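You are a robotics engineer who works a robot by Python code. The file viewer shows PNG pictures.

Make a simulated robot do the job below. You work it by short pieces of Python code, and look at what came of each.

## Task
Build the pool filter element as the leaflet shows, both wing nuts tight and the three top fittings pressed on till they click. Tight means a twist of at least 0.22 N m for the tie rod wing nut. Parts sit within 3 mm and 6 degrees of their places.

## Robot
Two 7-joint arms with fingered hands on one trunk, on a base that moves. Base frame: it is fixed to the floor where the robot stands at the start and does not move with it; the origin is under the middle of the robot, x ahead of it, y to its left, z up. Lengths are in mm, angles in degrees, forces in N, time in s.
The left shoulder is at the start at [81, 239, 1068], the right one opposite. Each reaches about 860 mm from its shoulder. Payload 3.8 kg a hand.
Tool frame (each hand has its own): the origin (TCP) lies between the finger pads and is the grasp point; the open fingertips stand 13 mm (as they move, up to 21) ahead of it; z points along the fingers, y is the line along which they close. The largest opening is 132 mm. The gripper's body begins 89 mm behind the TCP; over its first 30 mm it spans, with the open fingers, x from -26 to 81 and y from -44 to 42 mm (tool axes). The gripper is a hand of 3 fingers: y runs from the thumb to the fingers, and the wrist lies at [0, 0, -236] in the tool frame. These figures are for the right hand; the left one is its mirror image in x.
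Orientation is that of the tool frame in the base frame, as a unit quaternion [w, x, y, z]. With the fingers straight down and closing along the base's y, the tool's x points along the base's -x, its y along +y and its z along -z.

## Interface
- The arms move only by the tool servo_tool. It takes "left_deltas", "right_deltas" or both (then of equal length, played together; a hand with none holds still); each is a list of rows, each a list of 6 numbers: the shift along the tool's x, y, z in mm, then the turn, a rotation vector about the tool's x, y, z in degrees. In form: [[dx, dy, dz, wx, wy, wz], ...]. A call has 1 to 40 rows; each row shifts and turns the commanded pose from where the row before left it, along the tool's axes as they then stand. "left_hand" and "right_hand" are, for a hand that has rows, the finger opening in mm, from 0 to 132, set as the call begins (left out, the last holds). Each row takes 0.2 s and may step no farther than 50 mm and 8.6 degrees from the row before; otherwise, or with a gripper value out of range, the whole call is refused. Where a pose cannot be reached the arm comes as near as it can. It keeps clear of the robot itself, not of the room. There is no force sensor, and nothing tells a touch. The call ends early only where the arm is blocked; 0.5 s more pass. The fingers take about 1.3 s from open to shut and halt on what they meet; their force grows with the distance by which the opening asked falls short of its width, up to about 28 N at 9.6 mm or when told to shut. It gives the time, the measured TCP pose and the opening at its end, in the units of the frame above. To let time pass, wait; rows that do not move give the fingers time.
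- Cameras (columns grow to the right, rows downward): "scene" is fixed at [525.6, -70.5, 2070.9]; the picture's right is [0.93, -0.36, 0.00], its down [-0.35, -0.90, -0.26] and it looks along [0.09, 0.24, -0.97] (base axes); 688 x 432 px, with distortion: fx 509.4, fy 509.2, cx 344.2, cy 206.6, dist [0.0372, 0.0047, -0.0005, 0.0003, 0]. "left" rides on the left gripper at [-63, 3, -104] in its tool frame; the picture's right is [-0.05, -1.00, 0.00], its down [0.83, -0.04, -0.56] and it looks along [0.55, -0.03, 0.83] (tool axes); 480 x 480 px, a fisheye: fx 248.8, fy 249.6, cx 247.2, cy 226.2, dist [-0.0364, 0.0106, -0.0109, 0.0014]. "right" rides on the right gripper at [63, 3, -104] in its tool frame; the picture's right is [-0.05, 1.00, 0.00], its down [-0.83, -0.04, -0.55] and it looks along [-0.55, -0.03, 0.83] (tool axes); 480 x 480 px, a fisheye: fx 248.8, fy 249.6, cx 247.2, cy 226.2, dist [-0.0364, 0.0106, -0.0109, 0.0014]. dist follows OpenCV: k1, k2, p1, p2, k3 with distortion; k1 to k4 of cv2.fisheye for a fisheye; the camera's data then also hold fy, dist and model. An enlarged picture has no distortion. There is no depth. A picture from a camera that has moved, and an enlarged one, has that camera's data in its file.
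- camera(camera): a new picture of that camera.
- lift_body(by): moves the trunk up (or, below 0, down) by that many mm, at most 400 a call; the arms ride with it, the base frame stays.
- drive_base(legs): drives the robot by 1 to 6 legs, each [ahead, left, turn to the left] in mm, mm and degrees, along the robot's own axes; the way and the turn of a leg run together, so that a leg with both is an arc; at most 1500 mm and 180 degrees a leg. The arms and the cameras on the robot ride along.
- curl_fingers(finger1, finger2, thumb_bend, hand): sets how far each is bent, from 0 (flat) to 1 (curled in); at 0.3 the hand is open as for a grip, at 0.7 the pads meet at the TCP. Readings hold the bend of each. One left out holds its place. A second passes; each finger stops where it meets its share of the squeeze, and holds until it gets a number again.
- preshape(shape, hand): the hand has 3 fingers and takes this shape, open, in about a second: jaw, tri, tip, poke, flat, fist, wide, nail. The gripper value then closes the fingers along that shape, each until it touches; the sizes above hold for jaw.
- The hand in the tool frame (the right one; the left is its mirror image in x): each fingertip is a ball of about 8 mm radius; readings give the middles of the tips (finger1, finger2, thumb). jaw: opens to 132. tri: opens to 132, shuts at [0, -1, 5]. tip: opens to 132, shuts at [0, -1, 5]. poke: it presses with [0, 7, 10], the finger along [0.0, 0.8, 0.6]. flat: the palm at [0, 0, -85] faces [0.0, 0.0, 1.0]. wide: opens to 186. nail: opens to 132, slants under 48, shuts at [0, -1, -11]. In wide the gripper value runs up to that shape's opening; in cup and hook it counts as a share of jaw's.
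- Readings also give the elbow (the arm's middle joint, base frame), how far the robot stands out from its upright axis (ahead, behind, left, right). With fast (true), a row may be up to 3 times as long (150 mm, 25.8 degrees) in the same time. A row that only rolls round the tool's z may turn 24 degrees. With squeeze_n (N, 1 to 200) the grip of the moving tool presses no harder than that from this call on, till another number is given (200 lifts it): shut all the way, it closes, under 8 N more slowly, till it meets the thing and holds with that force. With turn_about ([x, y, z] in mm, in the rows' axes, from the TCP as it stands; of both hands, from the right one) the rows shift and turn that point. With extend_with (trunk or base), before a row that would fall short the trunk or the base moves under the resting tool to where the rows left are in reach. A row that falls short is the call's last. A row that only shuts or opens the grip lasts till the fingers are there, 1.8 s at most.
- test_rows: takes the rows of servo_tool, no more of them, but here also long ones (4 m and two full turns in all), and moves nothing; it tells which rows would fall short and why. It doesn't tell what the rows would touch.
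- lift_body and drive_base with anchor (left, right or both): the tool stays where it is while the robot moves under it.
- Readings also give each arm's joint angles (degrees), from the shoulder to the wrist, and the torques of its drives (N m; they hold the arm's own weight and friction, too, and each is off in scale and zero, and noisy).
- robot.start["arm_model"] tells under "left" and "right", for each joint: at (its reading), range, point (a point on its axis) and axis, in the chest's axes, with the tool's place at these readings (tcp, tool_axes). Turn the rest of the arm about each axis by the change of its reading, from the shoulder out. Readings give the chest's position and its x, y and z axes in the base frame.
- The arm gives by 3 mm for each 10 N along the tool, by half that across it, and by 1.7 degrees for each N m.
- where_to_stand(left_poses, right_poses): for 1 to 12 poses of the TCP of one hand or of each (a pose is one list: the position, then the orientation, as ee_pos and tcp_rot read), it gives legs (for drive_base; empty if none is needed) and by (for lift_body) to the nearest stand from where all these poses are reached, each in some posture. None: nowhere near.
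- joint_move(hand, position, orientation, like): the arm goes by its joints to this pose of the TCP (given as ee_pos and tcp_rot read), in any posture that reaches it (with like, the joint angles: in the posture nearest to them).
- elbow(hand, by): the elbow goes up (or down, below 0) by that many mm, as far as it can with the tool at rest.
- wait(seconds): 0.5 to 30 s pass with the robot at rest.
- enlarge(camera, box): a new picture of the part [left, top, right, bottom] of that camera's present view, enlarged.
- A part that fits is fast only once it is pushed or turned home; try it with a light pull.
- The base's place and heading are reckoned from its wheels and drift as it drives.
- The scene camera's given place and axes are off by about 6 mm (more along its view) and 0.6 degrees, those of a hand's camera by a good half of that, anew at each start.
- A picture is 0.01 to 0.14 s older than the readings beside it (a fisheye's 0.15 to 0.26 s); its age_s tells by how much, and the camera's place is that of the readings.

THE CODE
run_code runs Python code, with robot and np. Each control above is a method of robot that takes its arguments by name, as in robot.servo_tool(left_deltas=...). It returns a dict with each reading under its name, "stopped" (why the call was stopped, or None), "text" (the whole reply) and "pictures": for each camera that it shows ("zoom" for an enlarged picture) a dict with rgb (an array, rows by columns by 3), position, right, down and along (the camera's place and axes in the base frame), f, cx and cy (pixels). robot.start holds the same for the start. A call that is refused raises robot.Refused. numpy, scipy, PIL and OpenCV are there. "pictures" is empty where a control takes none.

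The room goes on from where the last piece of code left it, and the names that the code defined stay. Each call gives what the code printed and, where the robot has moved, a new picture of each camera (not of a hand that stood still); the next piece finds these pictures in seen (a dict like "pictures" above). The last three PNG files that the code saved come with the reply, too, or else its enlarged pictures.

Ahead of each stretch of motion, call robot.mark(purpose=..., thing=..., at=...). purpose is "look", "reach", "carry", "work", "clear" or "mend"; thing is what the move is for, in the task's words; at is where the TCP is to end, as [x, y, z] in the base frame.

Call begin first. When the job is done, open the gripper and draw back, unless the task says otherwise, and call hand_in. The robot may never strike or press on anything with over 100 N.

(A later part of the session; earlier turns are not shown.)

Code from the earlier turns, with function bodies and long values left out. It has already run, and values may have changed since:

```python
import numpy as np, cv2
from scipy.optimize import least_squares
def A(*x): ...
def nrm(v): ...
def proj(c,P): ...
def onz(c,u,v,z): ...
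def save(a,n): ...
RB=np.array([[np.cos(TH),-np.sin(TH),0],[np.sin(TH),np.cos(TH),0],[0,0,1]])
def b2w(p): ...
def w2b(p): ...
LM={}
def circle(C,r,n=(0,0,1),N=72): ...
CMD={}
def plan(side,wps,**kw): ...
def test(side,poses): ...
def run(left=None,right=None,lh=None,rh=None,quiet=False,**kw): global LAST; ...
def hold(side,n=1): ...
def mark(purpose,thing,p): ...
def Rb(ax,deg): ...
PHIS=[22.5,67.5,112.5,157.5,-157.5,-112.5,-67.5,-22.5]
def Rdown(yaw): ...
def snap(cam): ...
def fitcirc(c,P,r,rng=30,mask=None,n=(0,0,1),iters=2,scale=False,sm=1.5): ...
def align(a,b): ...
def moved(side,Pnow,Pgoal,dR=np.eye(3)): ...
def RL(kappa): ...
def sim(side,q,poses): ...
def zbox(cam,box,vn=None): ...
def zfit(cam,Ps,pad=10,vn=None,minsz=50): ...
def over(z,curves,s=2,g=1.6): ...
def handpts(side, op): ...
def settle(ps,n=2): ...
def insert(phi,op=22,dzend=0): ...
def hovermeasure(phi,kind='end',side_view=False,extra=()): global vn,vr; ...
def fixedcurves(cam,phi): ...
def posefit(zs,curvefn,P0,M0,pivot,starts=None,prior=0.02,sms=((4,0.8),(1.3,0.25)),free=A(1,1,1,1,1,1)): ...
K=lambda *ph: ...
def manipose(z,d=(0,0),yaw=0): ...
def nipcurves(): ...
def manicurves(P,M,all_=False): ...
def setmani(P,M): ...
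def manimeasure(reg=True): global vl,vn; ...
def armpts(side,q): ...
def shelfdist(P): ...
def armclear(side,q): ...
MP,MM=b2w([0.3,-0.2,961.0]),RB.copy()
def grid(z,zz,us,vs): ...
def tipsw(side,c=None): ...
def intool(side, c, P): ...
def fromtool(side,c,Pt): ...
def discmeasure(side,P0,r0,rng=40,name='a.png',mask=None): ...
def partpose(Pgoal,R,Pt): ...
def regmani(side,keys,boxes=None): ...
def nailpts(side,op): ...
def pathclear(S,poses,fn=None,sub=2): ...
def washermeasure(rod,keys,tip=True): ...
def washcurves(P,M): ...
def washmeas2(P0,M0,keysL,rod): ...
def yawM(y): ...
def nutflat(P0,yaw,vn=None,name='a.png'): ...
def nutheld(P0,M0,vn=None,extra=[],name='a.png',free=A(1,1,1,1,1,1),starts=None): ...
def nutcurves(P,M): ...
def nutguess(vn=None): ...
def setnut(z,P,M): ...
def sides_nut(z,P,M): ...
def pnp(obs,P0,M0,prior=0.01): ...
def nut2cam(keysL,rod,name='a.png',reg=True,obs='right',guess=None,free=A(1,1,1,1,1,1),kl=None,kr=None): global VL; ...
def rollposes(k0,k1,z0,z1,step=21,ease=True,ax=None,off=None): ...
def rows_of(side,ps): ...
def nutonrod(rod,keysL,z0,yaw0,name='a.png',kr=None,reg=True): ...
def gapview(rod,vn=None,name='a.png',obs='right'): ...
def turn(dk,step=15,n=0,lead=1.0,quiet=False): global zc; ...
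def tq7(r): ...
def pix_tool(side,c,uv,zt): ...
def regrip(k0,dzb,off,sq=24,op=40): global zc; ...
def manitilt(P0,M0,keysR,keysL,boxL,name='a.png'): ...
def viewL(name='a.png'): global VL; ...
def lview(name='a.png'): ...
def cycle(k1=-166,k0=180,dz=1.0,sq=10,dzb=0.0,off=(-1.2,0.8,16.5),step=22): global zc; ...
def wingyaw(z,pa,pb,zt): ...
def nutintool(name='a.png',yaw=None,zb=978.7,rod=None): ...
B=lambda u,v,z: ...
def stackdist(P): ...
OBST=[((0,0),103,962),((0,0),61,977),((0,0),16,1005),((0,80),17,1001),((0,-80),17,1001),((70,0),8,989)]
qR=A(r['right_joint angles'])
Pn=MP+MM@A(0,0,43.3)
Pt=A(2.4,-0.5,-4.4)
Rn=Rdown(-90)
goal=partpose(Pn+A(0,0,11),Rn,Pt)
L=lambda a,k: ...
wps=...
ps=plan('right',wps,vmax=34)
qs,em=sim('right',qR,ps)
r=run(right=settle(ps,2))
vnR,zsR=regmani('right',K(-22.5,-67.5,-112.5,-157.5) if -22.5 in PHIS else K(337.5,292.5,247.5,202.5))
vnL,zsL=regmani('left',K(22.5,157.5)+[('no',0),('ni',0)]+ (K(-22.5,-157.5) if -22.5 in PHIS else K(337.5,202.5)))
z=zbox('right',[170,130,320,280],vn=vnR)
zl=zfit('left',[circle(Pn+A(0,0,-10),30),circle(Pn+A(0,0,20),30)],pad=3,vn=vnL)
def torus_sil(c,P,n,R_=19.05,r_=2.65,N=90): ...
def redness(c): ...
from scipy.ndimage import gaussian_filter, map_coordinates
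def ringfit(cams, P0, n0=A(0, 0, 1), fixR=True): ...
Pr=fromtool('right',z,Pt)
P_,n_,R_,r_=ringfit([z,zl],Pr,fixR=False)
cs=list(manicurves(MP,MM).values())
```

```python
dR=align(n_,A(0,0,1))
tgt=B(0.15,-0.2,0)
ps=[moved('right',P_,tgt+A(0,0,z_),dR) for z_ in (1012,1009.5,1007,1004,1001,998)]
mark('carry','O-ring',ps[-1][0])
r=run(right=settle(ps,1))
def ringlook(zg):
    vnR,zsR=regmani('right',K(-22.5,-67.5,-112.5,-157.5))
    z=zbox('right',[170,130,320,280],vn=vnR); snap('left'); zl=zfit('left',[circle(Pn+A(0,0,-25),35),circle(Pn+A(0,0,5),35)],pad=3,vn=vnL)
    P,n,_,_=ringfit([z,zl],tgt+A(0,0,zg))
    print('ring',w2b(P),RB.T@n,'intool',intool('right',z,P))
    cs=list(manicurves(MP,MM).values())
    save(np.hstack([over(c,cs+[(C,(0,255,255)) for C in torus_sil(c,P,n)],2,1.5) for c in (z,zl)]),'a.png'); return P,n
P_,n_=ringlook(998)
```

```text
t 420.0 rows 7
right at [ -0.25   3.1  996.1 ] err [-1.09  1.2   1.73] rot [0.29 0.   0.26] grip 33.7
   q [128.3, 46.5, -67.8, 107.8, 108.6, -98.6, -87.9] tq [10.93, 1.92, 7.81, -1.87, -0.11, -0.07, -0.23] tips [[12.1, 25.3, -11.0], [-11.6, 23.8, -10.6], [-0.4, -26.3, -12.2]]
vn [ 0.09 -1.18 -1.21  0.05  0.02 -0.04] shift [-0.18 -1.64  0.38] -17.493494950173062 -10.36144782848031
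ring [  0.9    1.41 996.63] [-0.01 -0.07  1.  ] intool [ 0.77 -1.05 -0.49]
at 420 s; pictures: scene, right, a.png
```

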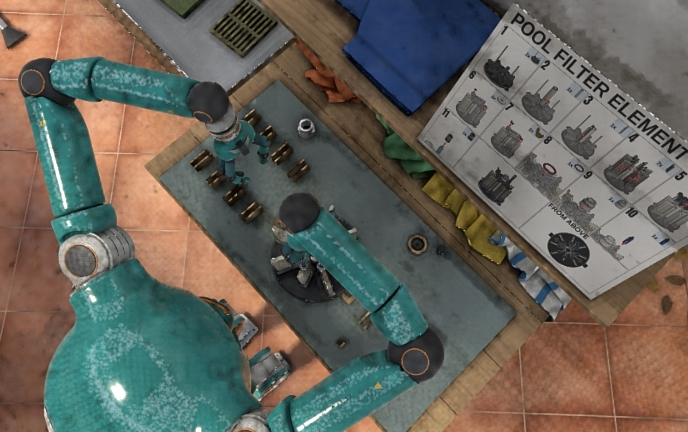

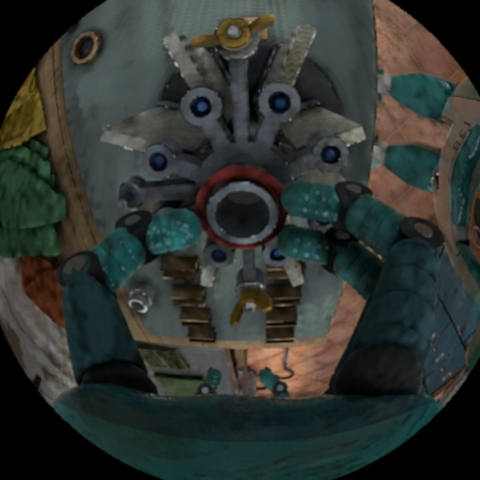

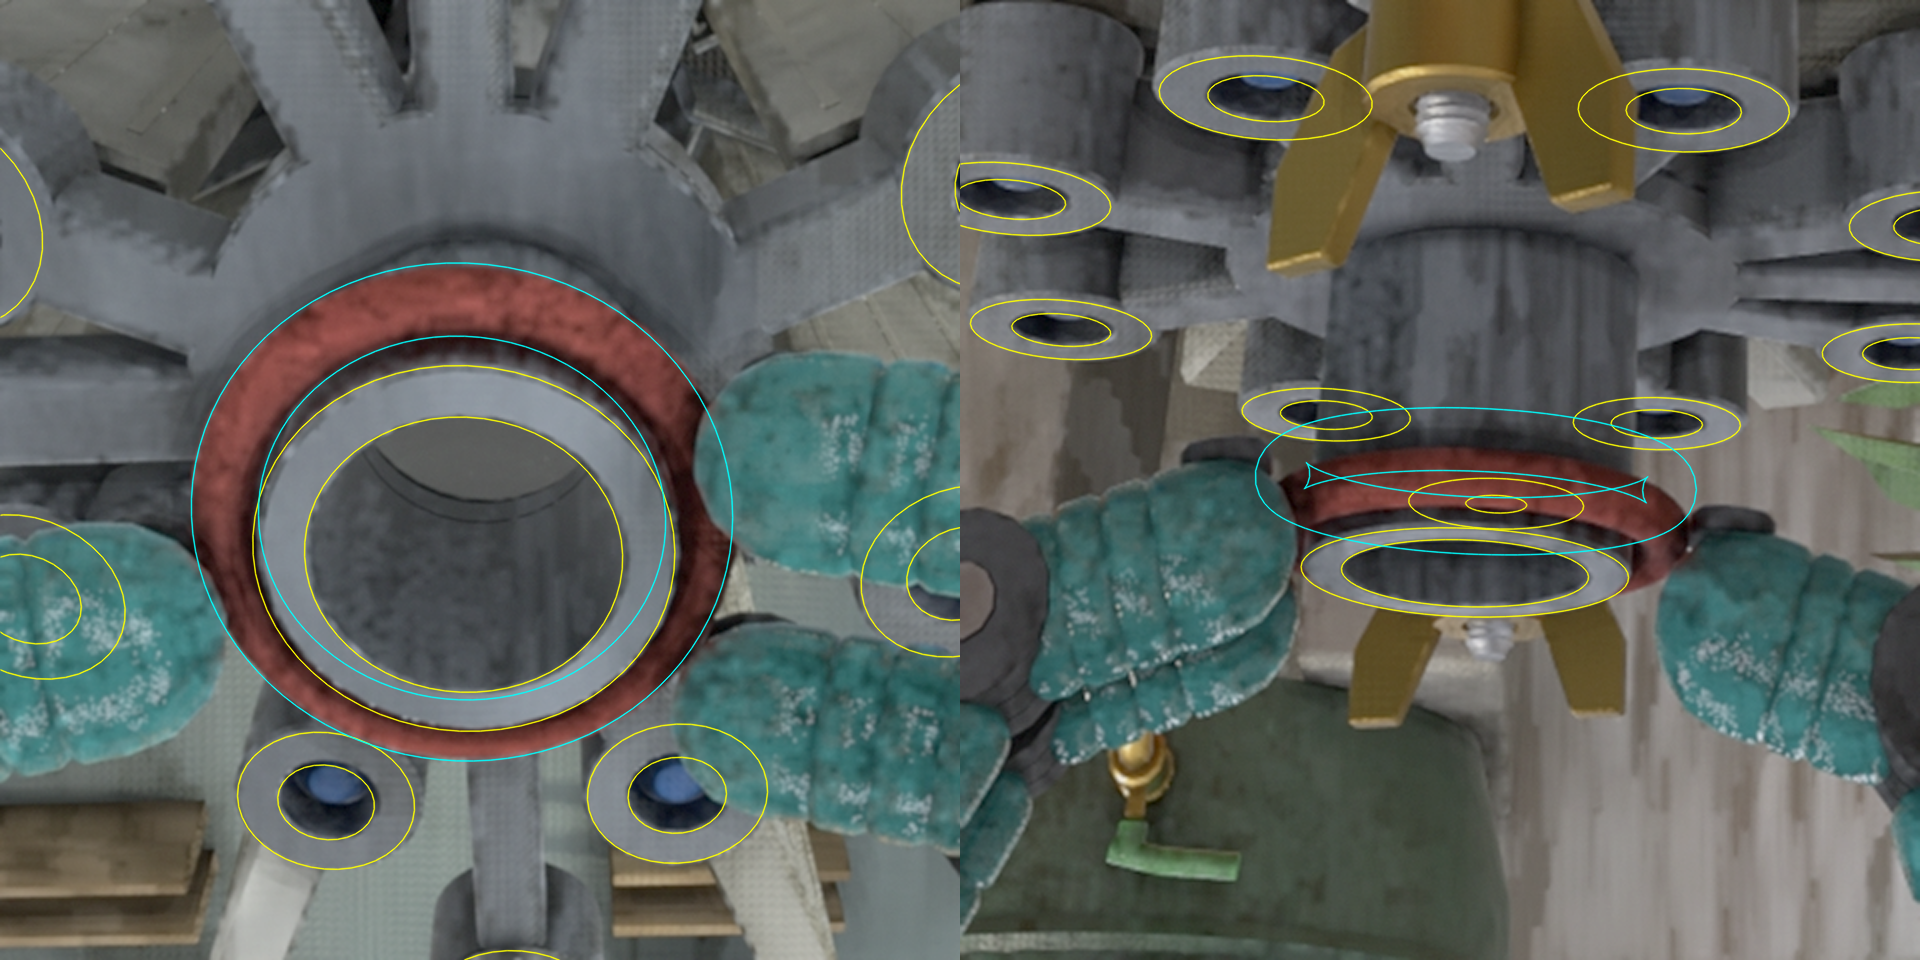

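```python
snap('left'); zl=zfit('left',[circle(Pn+A(0,0,-25),35),circle(Pn+A(0,0,5),35)],pad=3,vn=vnL)
print(zl['rgb'].shape)
d=nrm((zl['position']-Pn)*A(1,1,0))
for z_ in (974,975,976,977,978,979): print(z_,2*proj(zl,A(Pn[0],Pn[1],z_)+d*15.9))
```

```text
(480, 480, 3)
974 [528.79 199.14]
975 [528.12 209.23]
976 [527.46 219.36]
977 [526.79 229.55]
978 [526.12 239.78]
979 [525.44 250.06]
at 420 s; pictures: 1342_zoom.png
```

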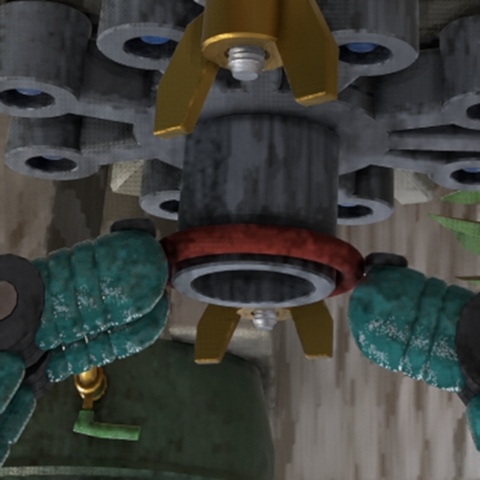

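```python
p,R=CMD['right']
ps=[(A(p[0],p[1],z_),R) for z_ in (990,985,980.5,977.5,975.6)]
mark('carry','O-ring',ps[-1][0])
r=run(right=settle(ps,1))
snap('right'); z=zbox('right',[170,130,320,280]); snap('left'); zl=zfit('left',[circle(Pn+A(0,0,-28),35),circle(Pn+A(0,0,0),35)],pad=3,vn=vnL)
Pf=A(Pn[0],Pn[1],979.2)
save(np.hstack([over(z,[],2,1.5),over(zl,[(C,(0,255,255)) for C in torus_sil(zl,Pf,A(0,0,1),18.8,2.45)],2,1.5)]),'a.png')
```

```text
t 421.5 rows 6
right at [  0.87   3.19 976.5 ] err [0.02 1.29 0.9 ] rot [0.29 0.   0.26] grip 33.1
   q [127.5, 46.6, -69.8, 109.2, 107.3, -96.3, -87.6] tq [10.59, 1.41, 6.97, -1.42, -0.01, -0.05, -0.21] tips [[12.1, 25.3, -11.0], [-11.3, 22.9, -11.0], [-0.4, -26.3, -12.2]]
at 422 s; pictures: scene, right, a.png
```

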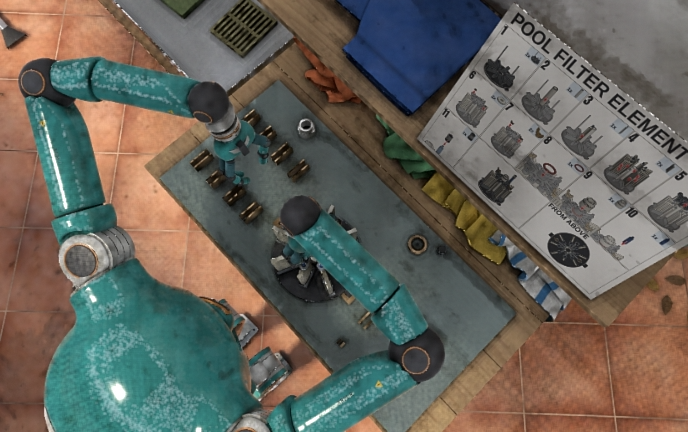

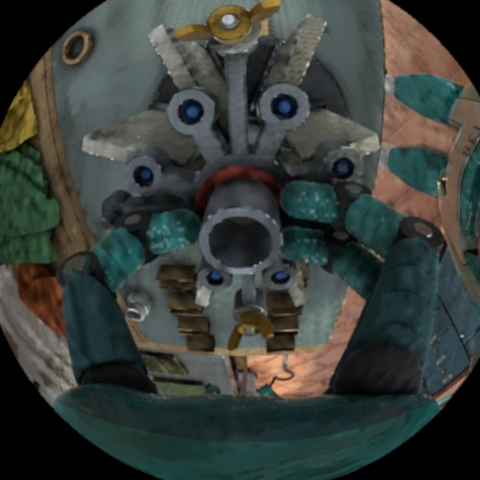

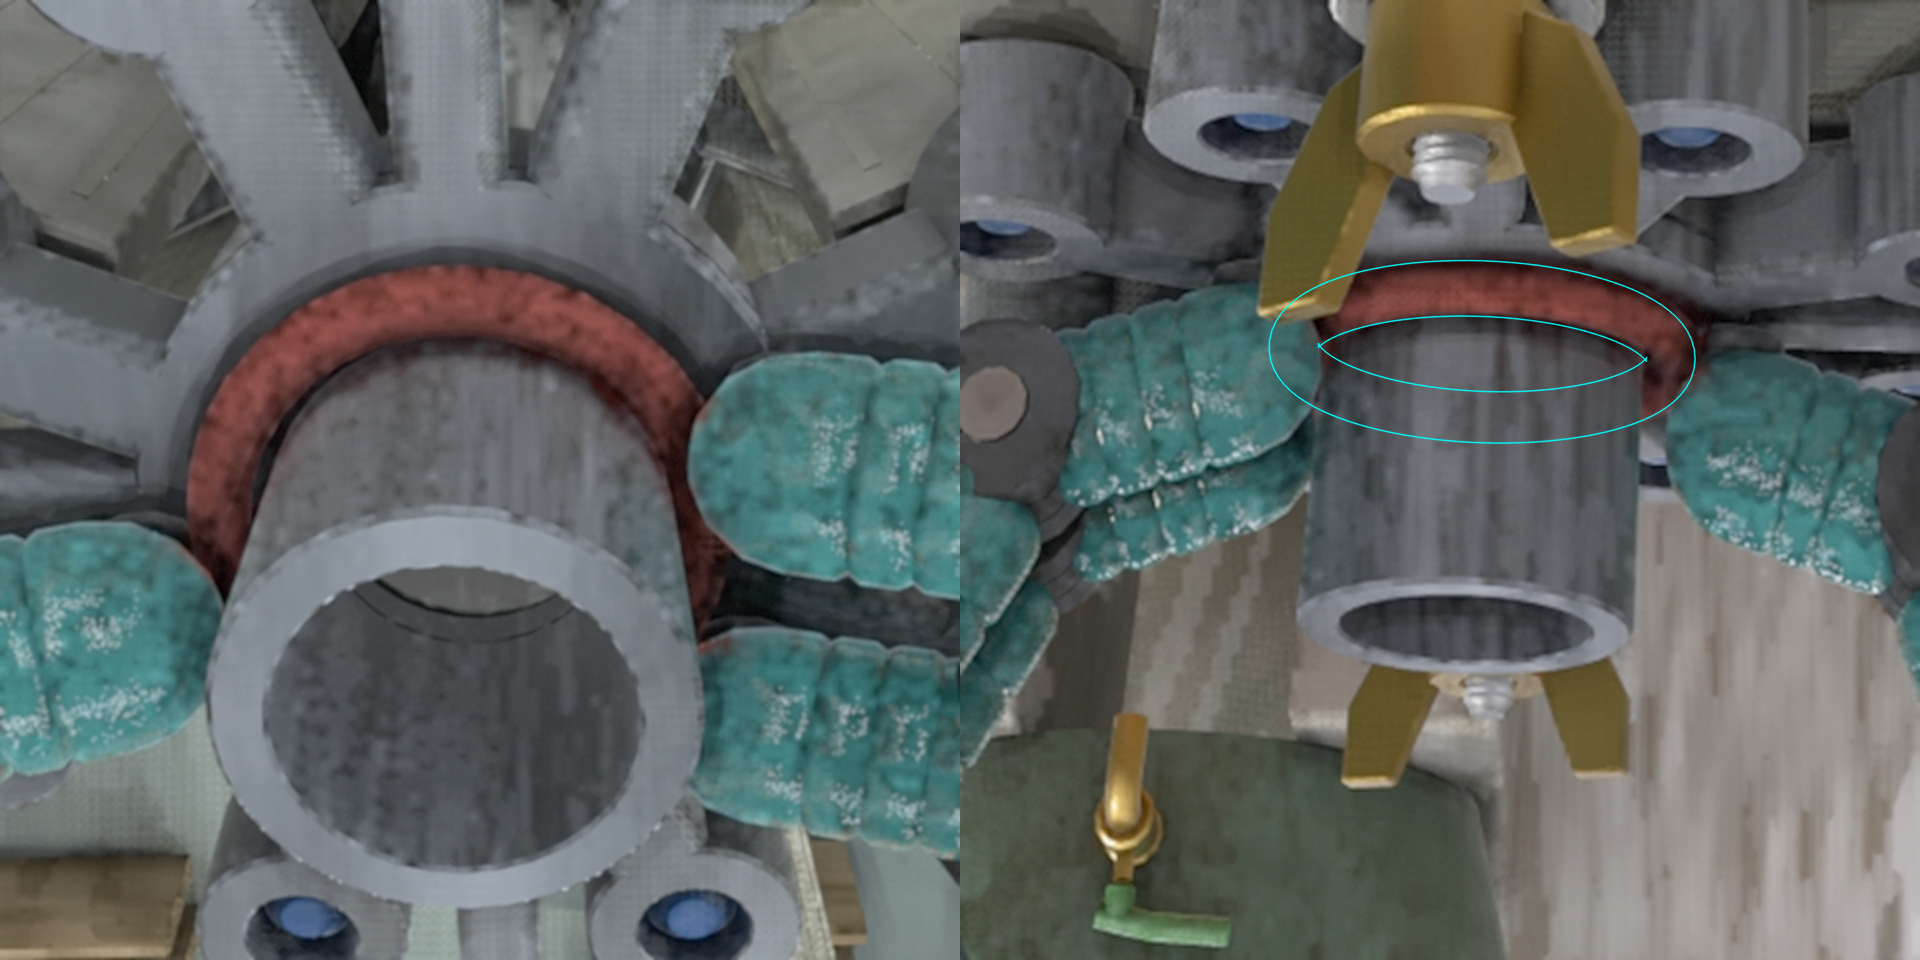

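```python
Pu=LM['union']
snap('left'); snap('scene')
bb=[circle(A(Pu[0],Pu[1],810),26),circle(Pu,24)]
zl=zfit('left',bb,pad=3,vn=vnL); zs=zfit('scene',bb,pad=10)
cv=[circle(Pu,17.35),circle(A(Pu[0],Pu[1],810.6),21.5)]
save(np.hstack([over(zl,[],2,1.2),over(zl,cv,2,1.2)]),'a.png')
z1=zbox('scene',[575,180,615,220]); save(over(z1,[],1,1.1),'b.png')
```

```text
at 422 s; pictures: a.png, b.png
```

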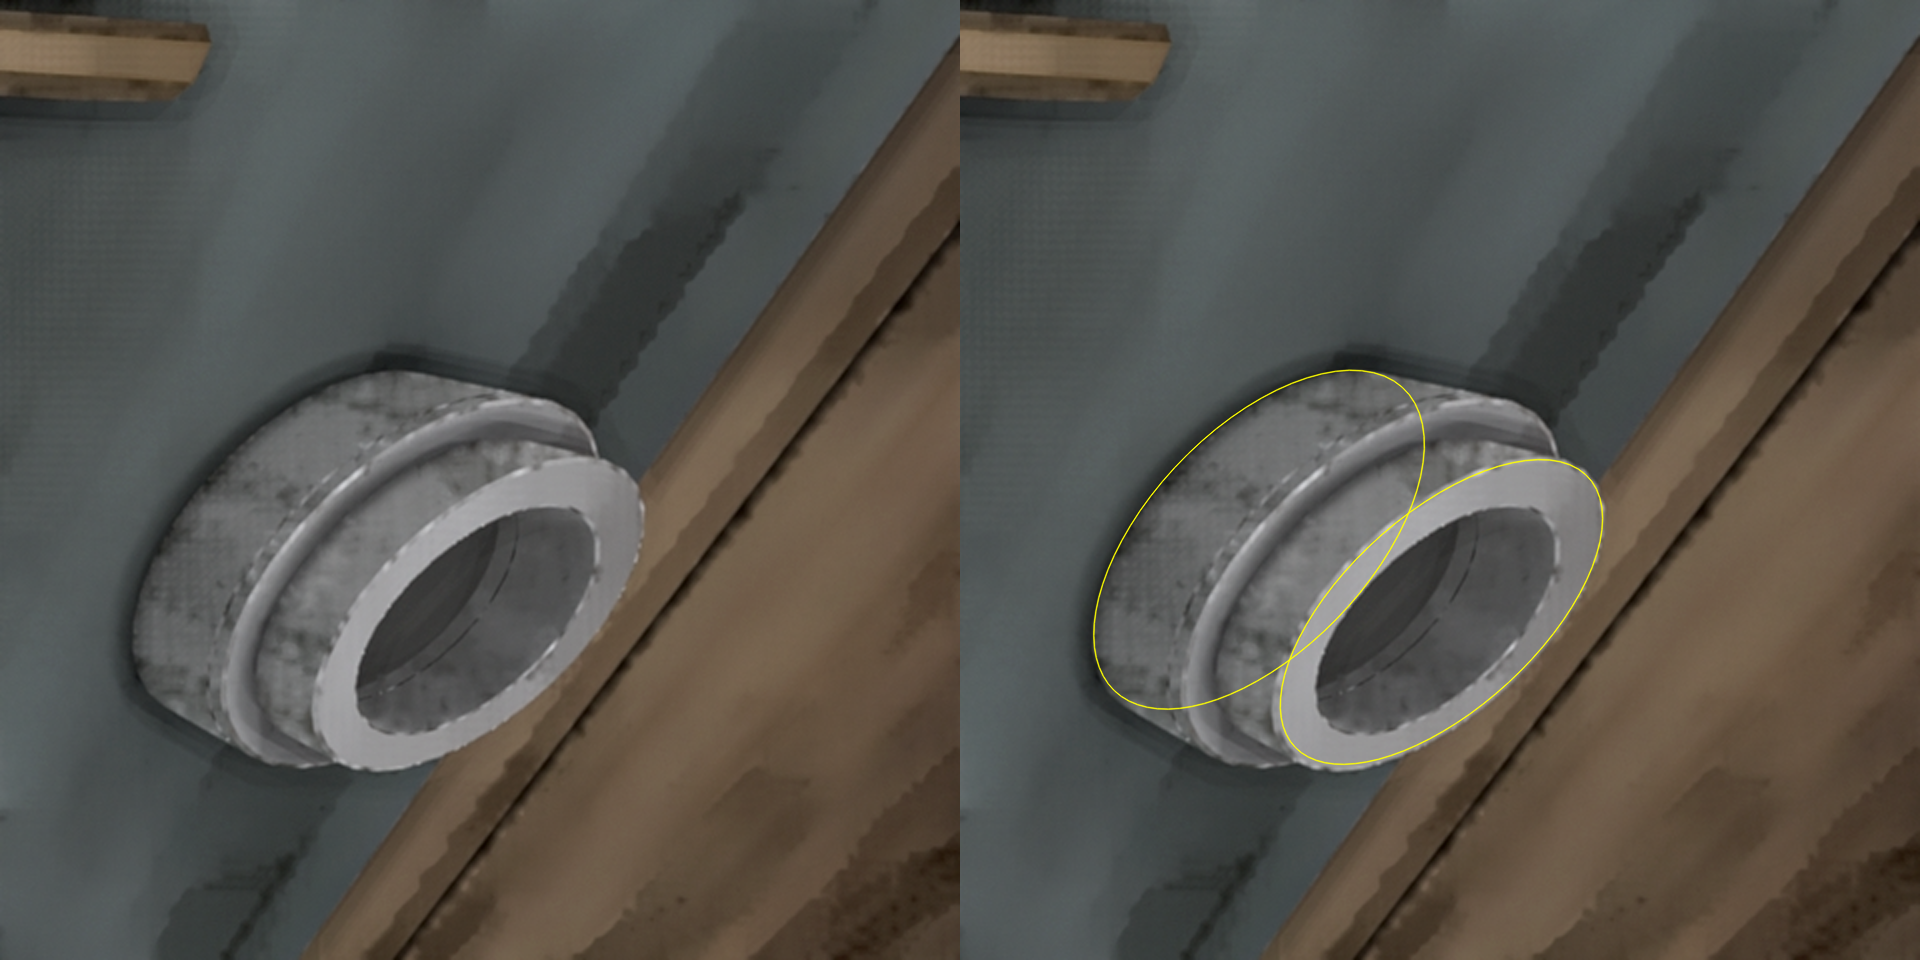

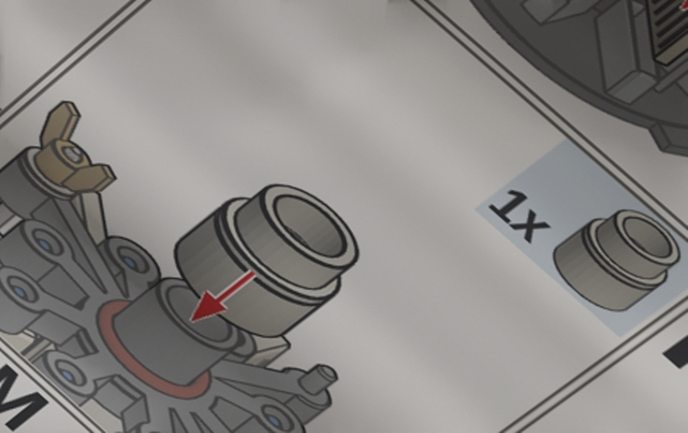

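```python
qL=A(r['left_joint angles']); qR=A(r['right_joint angles'])
LL=lambda a,k: Rb([0,1,0],-a)@RL(k)
for k in (90,120,150):
    for lean in (0,4):
        ps=plan('left',[(B(150,255,950),LL(10,k)),(B(200,264,885),LL(9,k)),(A(Pu[0],Pu[1],862),LL(lean+2,k)),(A(Pu[0],Pu[1],848),LL(lean,k))])
        qs,em=sim('left',qL,ps)
        print(k,lean,len(ps),round(em,2),qs[-1].round(),[int(armclear('left',q)[2]) for q in qs],np.min(pathclear(handpts('left',60),ps),0))
print(w2b(armpts('left',qs[-1])).round())
```

```text
90 0 9 0.02 [ 121.   62. -100.   75.  -72.   76.   35.] [166, 140, 115, 90, 68, 49, 26, 9, 12] [99 94]
90 4 9 0.01 [ 122.   64. -100.   80.  -75.   72.   39.] [167, 141, 116, 91, 69, 51, 32, 22, 23] [99 94]
120 0 9 0.02 [ 123.   61. -102.   75.  -71.   75.   65.] [168, 145, 121, 96, 71, 52, 27, 9, 12] [97 79]
120 4 9 0.02 [ 123.   64. -102.   80.  -74.   71.   69.] [168, 145, 122, 98, 73, 54, 33, 22, 23] [97 78]
150 0 12 0.02 [ 124.   61. -104.   75.  -70.   74.   95.] [174, 161, 149, 136, 122, 108, 93, 73, 53, 28, 9, 12] [94 65]
150 4 12 0.02 [ 124.   64. -104.   80.  -73.   70.   98.] [174, 162, 149, 136, 123, 109, 94, 76, 55, 34, 23, 23] [94 65]
[[-349.  191. 1065.]
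 [-321.  251. 1084.]
 [-247.  307. 1110.]
 [ -54.  418. 1161.]
 [  37.  382. 1143.]
 [ 191.  264. 1085.]
 [ 195.  264. 1030.]]
at 422 s; pictures: none, as the robot has not moved
```

```python
p,R=CMD['right']
RparkR=Rb([1,0,0],15)@Rdown(-90)
psR=hold('right',1)+[(p+A(0,0,d),R) for d in (4,16)]
sv=CMD['right']; CMD['right']=psR[-1]
psR+=plan('right',[(p+A(0,0,52),Rn),(B(3,-110,1040),Rb([1,0,0],6)@Rn),(B(5,-205,995),RparkR)],vmax=36); CMD['right']=sv
psL=plan('left',[(B(140,255,960),LL(10,95)),(B(199,264,886),LL(9,100))],vmax=34)
n=max(len(psR),len(psL))+2
psR=psR+[psR[-1]]*(n-len(psR)); psL=hold('left',n-2-len(psL))+psL+[psL[-1]]*2
print(len(psR),len(psL),pathclear(nailpts('right',48),psR))
qs,em=sim('right',qR,psR); print(em,qs[-1].round())
test('left',psL); test('right',psR)
mark('reach','union',psL[-1][0])
r=run(left=psL,right=psR,lh=62,rh=48,squeeze_n=26)
Pm,rr,z=discmeasure('left',Pu,17.5,rng=30)
zr=zfit('right',[circle(Pn+A(0,0,-28),35),circle(Pn+A(0,0,0),35)],pad=3)
save(over(zr,[(C,(0,255,255)) for C in torus_sil(zr,Pf,A(0,0,1),18.8,2.45)],2,1.5),'b.png')
```

```text
14 14 [(-1, 201), (3, 199), (7, 193), (12, 186), (29, 178), (36, 176), (39, 174), (41, 174), (47, 178), (65, 182), (83, 186), (93, 188), (93, 188), (93, 188)]
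0.02833194242939785 [ 108.   93.  -56.  121.  119.  -88. -122.]
left 14 every row is in reach | left fingertips at the last pose, as now bent (base frame): [[602.0, 465.0, 877.0], [615.0, 444.0, 877.0], [656.0, 484.0, 887.0]]
right 14 every row is in reach | right fingertips at the last pose, as now bent (base frame): [[608.0, -61.0, 1003.0], [601.0, -39.0, 1009.0], [652.0, -31.0, 1007.0]]
t 425.1 rows 14
left at [201.01 264.26 885.2 ] err [ 2.01  0.26 -0.8 ] rot [ 0.37 -0.01 -0.37] grip 61.2
   q [125.2, 68.9, -99.3, 88.3, -79.3, 71.5, 53.5] tq [14.94, 2.65, 6.1, -2.3, -0.24, -0.18, -0.07] tips [[-11.7, 38.4, 4.9], [12.4, 38.3, 4.9], [0.7, -40.2, 3.9]]
right at [   5.52 -202.91  994.1 ] err [ 0.52  2.09 -0.9 ] rot [-0.34  0.    0.19] grip 48.5
   q [106.5, 92.0, -54.9, 120.6, 118.8, -88.3, -121.7] tq [7.63, 2.67, 7.24, -1.55, 0.08, 0.04, -0.24] tips [[12.3, 32.2, -11.1], [-12.1, 31.1, -10.9], [0.1, -33.4, -11.7]]
bench [208.76 262.4  852.88] r 17.65 in tool [ 0.96 -2.25 34.61]
at 425 s; pictures: scene, right, left, a.png, b.png
```

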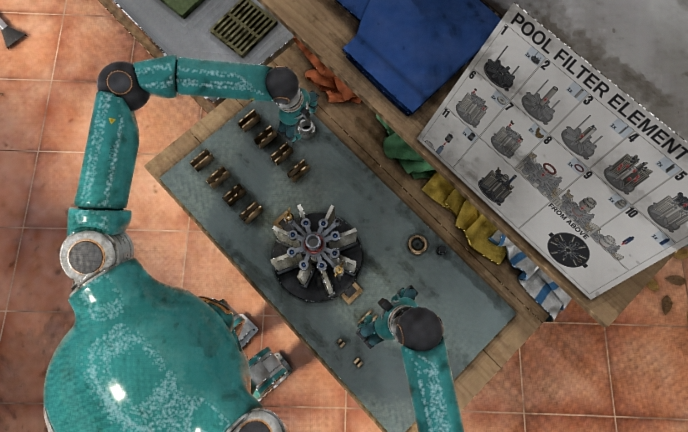

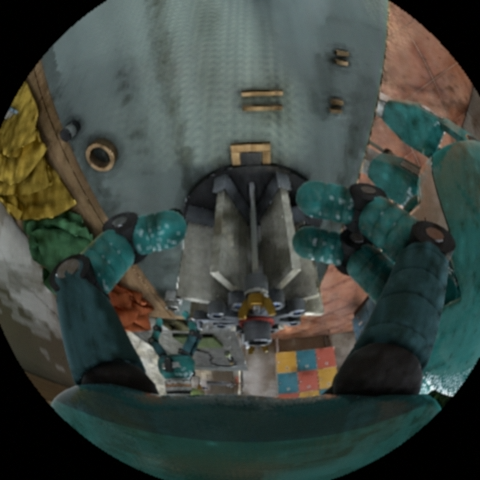

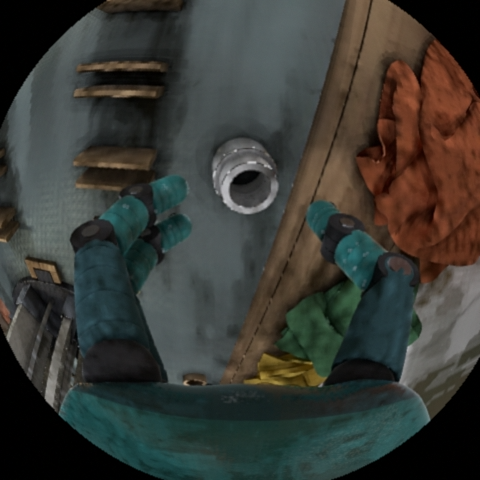

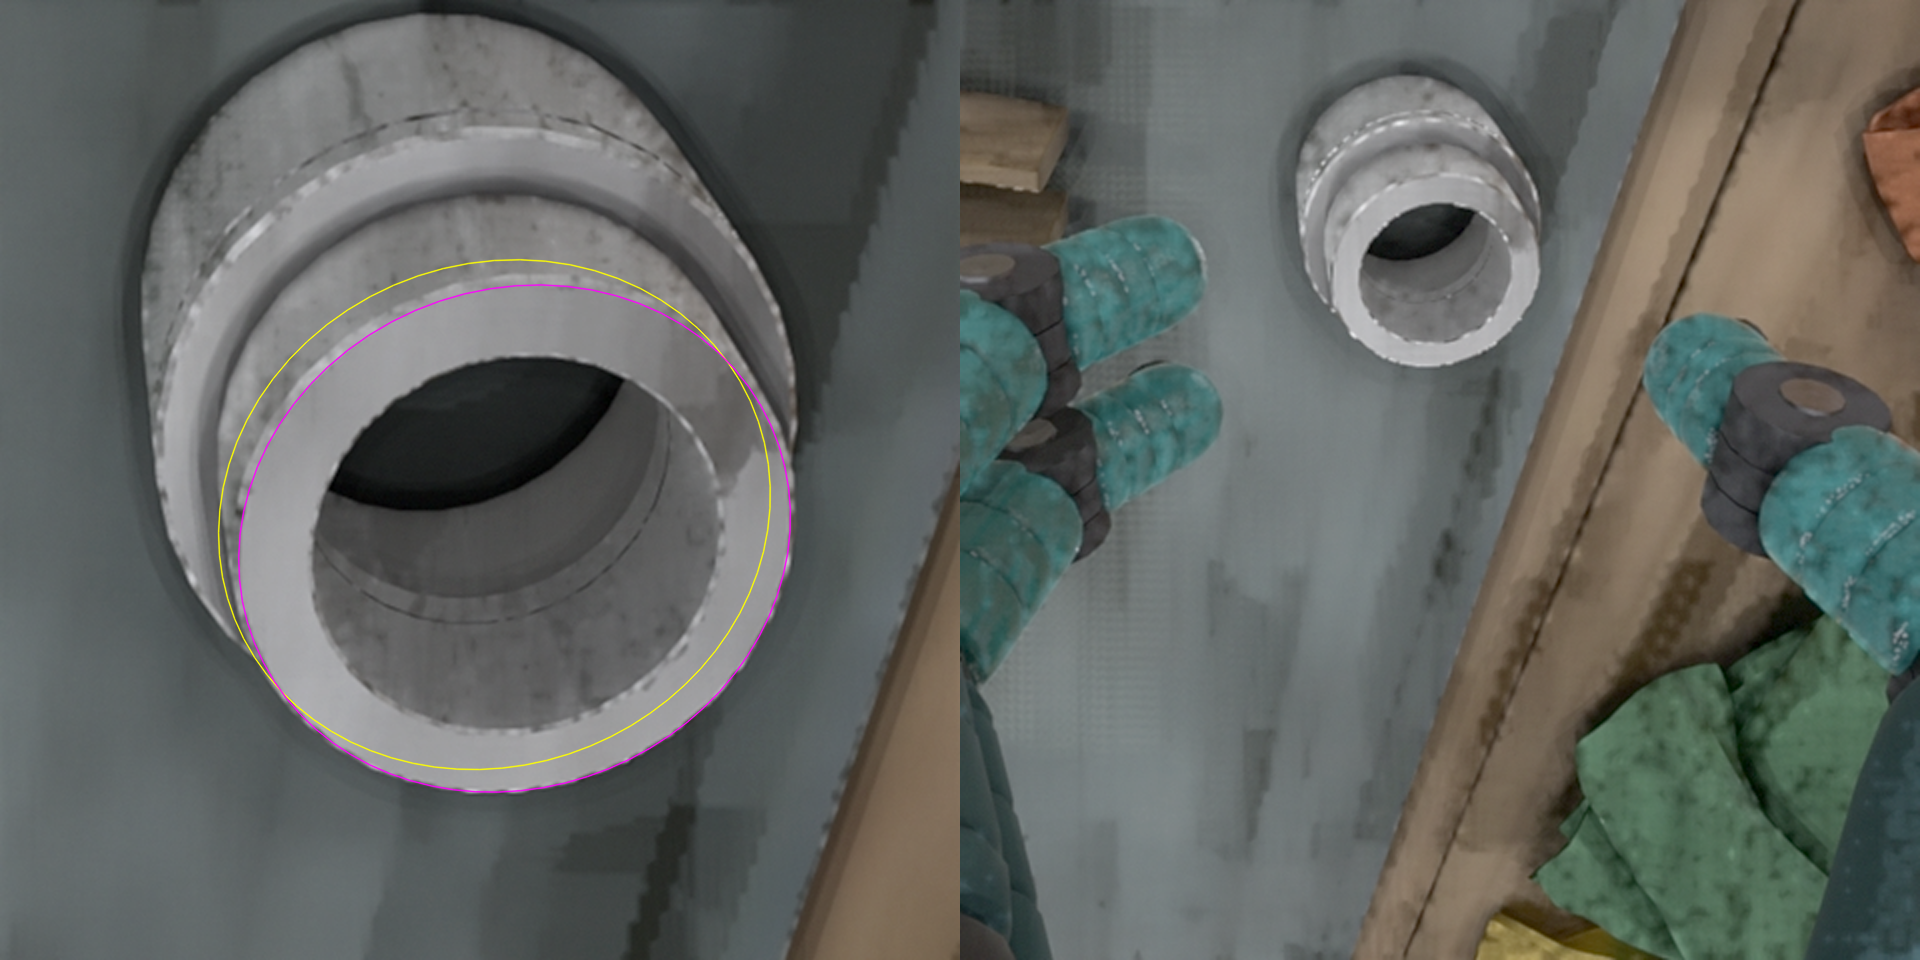

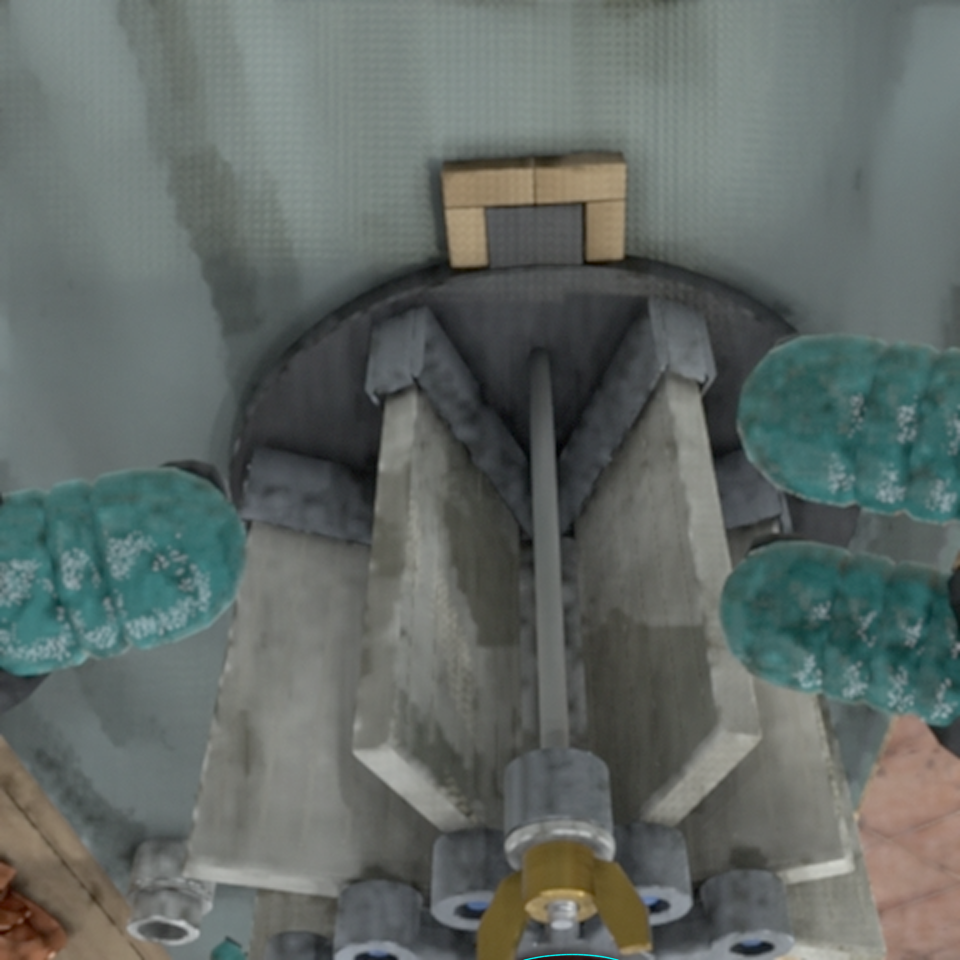

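```python
obsU={'b':[(430,14),(280,58),(185,157),(143,280),(580,57)],
's':[(490,127),(330,172),(215,290),(160,440),(165,530),(650,172),(740,260),(790,370)],
'seam':[(470,112),(300,170),(200,275),(600,128)],
'tb':[(500,193),(350,235),(245,345),(220,440),(640,235)],
'to':[(530,284),(240,540),(490,792),(790,520),(330,360)],
'ti':[(530,356),(312,570),(490,730),(722,540)]}
def resU(x):
    c=b2w(A(x[0],x[1],0)); rb,rt,ri,zs_,zt,zm=x[2:8]; out=[]
    for k,(rr_,zz) in {'b':(rb,810.6),'s':(rb,zs_),'seam':(rb,zm),'tb':(rt,zs_),'to':(rt,zt),'ti':(ri,zt)}.items():
        for u,v in obsU[k]:
            P=onz(z,u/2,v/2,zz); out.append(np.hypot(*(P-c)[:2])-rr_)
    return np.r_[out,0.1*(zt-852.8)]
s=least_squares(resU,A(208.7,262.4,21.5,17.5,12.5,837,852.8,834)); print(s.x.round(2),np.abs(s.fun).max().round(2))
```

```text
[208.69 262.65  21.74  17.71  13.06 837.77 853.27 833.71] 0.46
at 425 s; pictures: none, as the robot has not moved
```

```python
Pu2=B(207.8,263.0,850.5); Rg=LL(1,100)
g=partpose(Pu2,Rg,A(0.3,1.0,0))
ps=plan('left',[(g[0]+A(0,0,17)+RB@A(-1.5,0,0),LL(5,100)),g],vmax=14)
qs,em=sim('left',A(r['left_joint angles']),ps); print(len(ps),[int(armclear('left',q)[2]) for q in qs])
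mark('reach','union',g[0])
r=run(left=settle(ps,1),lh=54)
snap('left'); z=zbox('left',[160,130,340,310]); P1,rr=fitcirc(z,A(Pu2[0],Pu2[1],853.3),17.7,rng=25)
print(w2b(P1),intool('left',z,P1)); save(over(z,[circle(P1,17.7)],2,1.2),'a.png')
```

```text
4 [29, 19, 16, 16]
t 426.3 rows 5
left at [211.31 263.84 850.9 ] err [2.58 0.37 0.38] rot [ 0.31  0.07 -0.33] grip 54.1
   q [120.5, 61.5, -98.8, 74.9, -73.4, 75.9, 45.6] tq [17.5, 3.58, 5.9, -2.0, -0.07, 0.04, -0.06] tips [[-12.6, 34.6, 4.3], [11.6, 34.0, 5.1], [0.3, -35.9, 4.2]]
[207.63 268.46 853.3 ] [-5.18  2.26 -3.53]
at 426 s; pictures: scene, left, a.png
```

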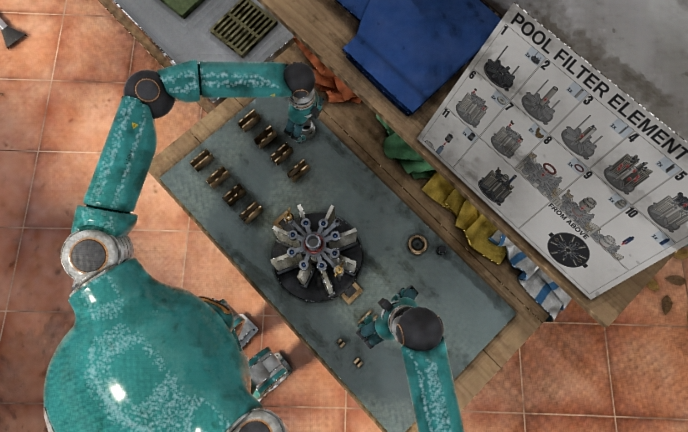

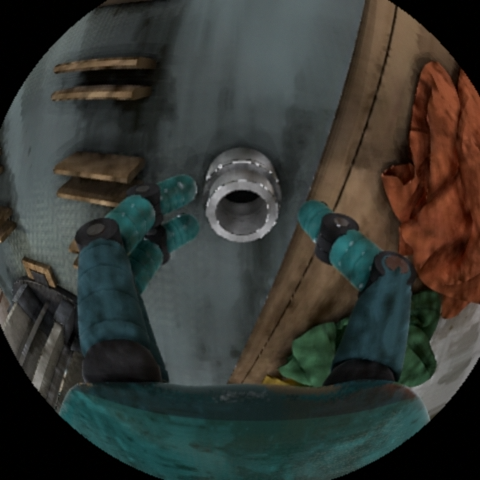

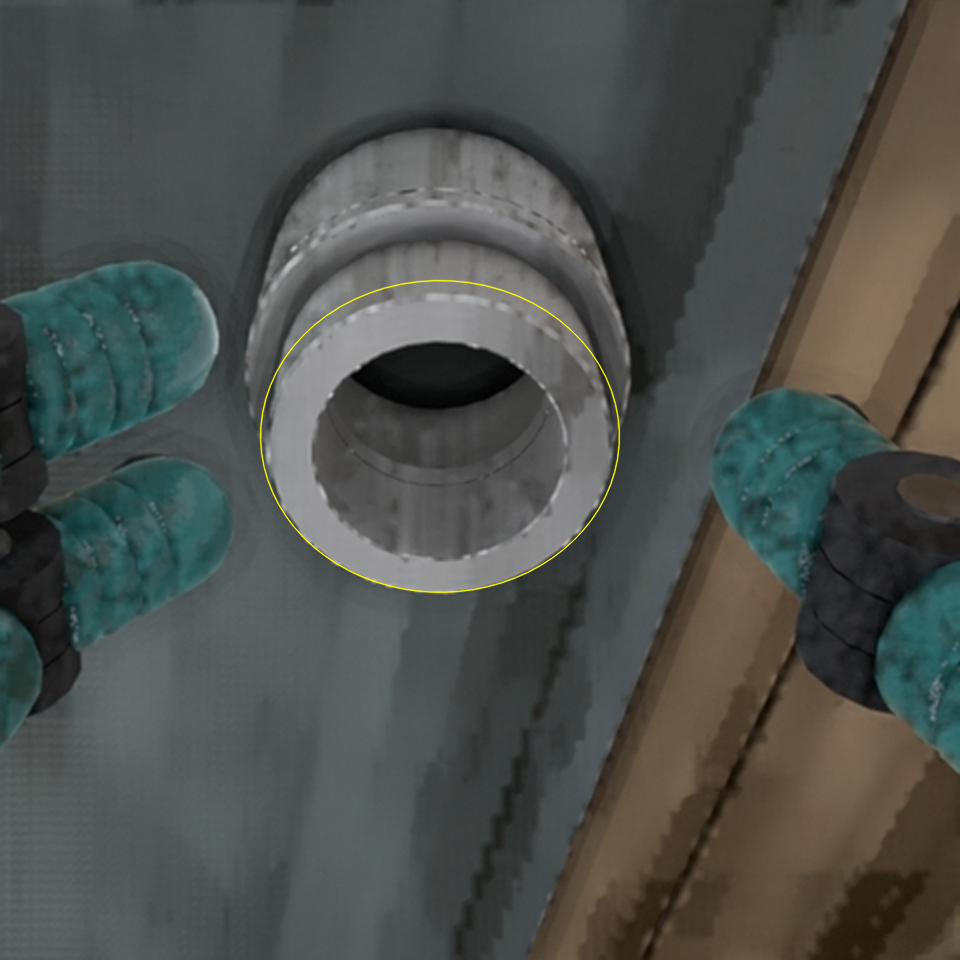

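```python
import time; time.sleep(0.4)
snap('left'); z=zbox('left',[160,130,340,310]); P1,rr=fitcirc(z,A(Pu2[0],Pu2[1],853.3),17.7,rng=25,scale=True)
print(w2b(P1),rr,intool('left',z,P1)); save(over(z,[circle(P1,17.7),circle(A(P1[0],P1[1],810.6),21.7)],2,1.2),'a.png')
```

```text
[207.77 267.77 853.3 ] 17.128670989774484 [-4.48  2.25 -3.53]
at 426 s; pictures: a.png
```

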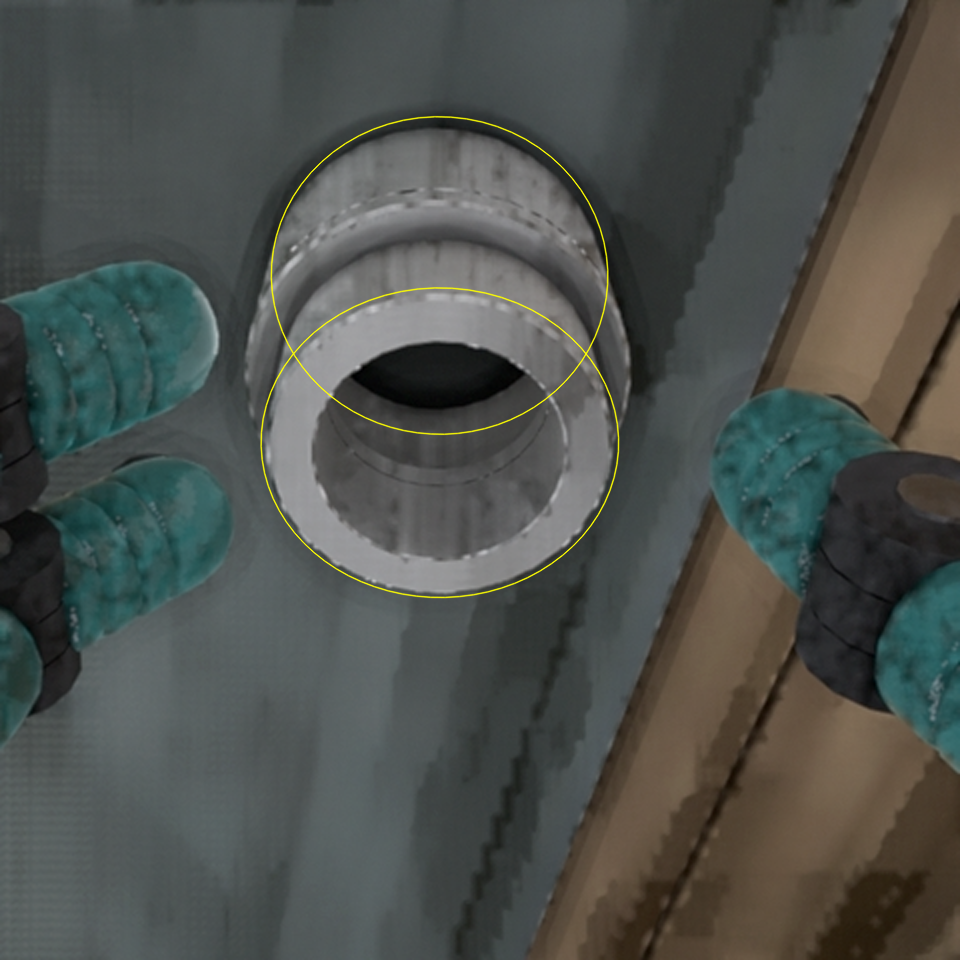

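```python
r=robot.wait(seconds=0.5); LAST=r
snap('left'); z=zbox('left',[160,130,340,310]); P1,rr=fitcirc(z,A(Pu2[0],Pu2[1],853.3),17.7,rng=25,scale=True)
print(w2b(r['left_ee_pos']),w2b(P1),rr,intool('left',z,P1)); save(over(z,[circle(P1,17.7),circle(A(P1[0],P1[1],810.6),21.7)],2,1.2),'a.png')
```

```text
[211.51 263.54 851.3 ] [207.92 265.27 853.3 ] 17.648397433855166 [-2.37  2.56 -3.14]
at 427 s; pictures: scene, a.png
```

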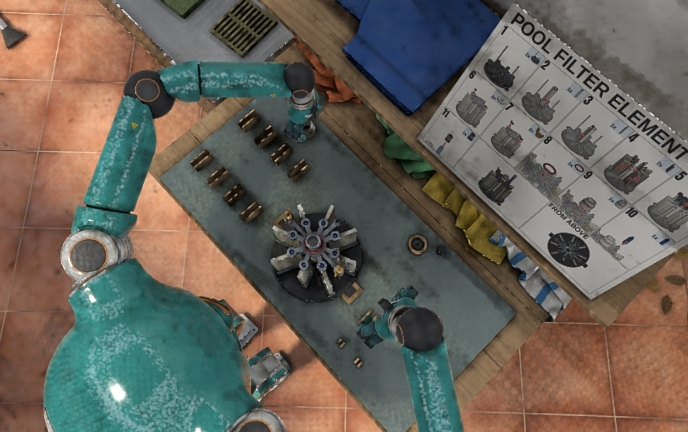

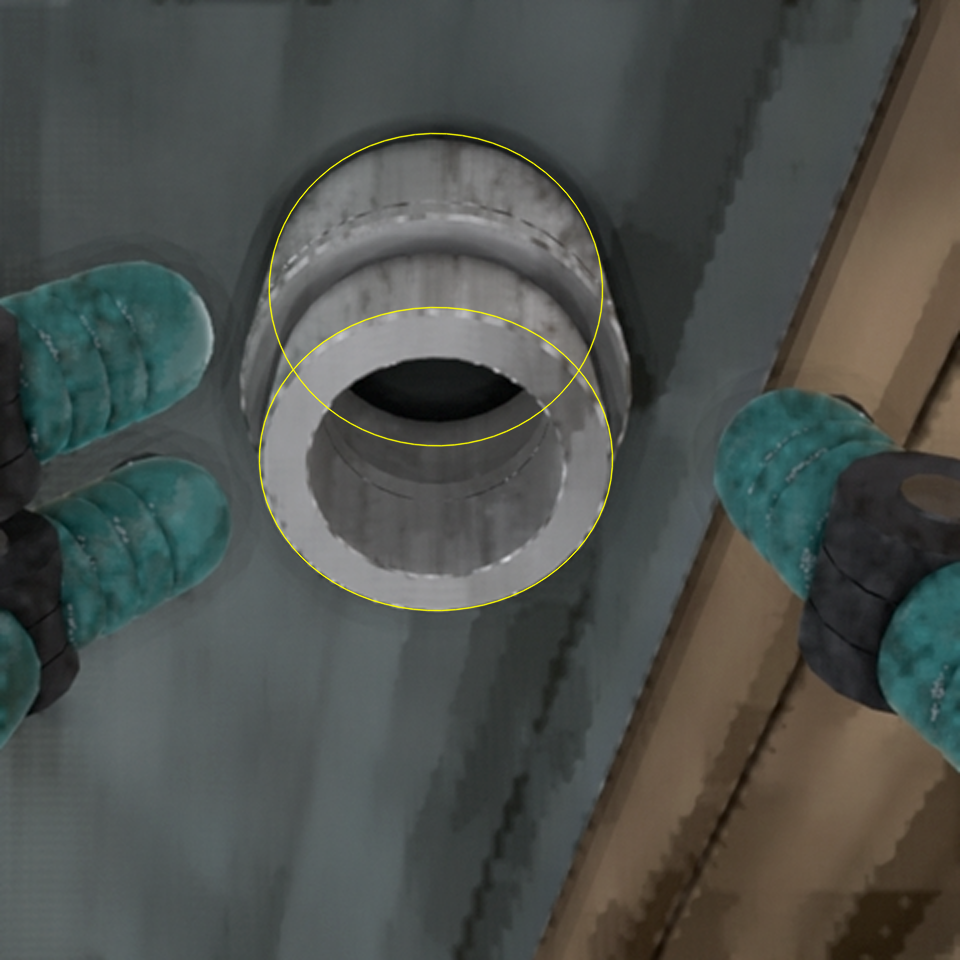

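```python
p,R=CMD['left']; p=p+R@A(-2.0,1.6,0)
mark('reach','union',p)
r=run(left=[(p,R)]*4,lh=0,squeeze_n=22)
mark('carry','union',p+A(0,0,20))
ps=[(p+A(0,0,4)+RB@A(-0.5,0,0),LL(2,100)),(p+A(0,0,12)+RB@A(-3,0,0),LL(5,100)),(p+A(0,0,22)+RB@A(-8,0,0),LL(8,100))]
Rn=RL(90); PtU=A(0.3,1.0,39.6)   # union's bottom centre in the tool
goal=partpose(Pn+A(0,0,9),Rn,PtU)
sv=CMD['left']; CMD['left']=ps[-1]
ps2=plan('left',[(B(160,245,960),LL(10,98)),(B(75,130,1078),LL(4,93)),(goal[0]+A(0,0,18)+RB@A(5,10,0),Rn),goal],vmax=36); CMD['left']=sv
S=np.vstack([handpts('left',32),[[0,0,18,22],[0,0,30,22]],[[22*np.cos(a),22*np.sin(a),39.6,0] for a in np.arange(8)*np.pi/4]])
qs,em=sim('left',A(r['left_joint angles']),ps+ps2); print(len(ps2),em,qs[-1].round(),qs[:,1].round(),[int(armclear('left',q)[2]) for q in qs],pathclear(S,ps+ps2))
```

```text
t 428.0 rows 4
left at [209.36 264.09 850.6 ] err [ 2.55 -1.07  0.12] rot [ 0.22 -0.   -0.33] grip 30.3
   q [120.6, 62.0, -98.8, 75.7, -73.6, 75.8, 45.8] tq [16.9, 3.92, 5.69, -1.94, -0.07, -0.03, -0.04] tips [[-12.0, 21.8, 4.9], [11.8, 23.1, 5.7], [0.1, -23.6, 4.7]]
14 0.007811538261262431 [149.  45. -87.  98. -55.  88.  82.] [63. 66. 69. 70. 72. 73. 73. 71. 69. 67. 64. 61. 57. 53. 49. 46. 45.] [18, 24, 35, 39, 51, 61, 71, 81, 92, 103, 117, 133, 149, 164, 180, 190, 193] [(182, 115), (179, 111), (175, 108), (168, 98), (155, 87), (144, 81), (130, 79), (112, 84), (98, 95), (81, 101), (73, 109), (54, 123), (34, 140), (27, 157), (17, 173), (6, 185), (-4, 190)]
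at 428 s; pictures: scene, left
```

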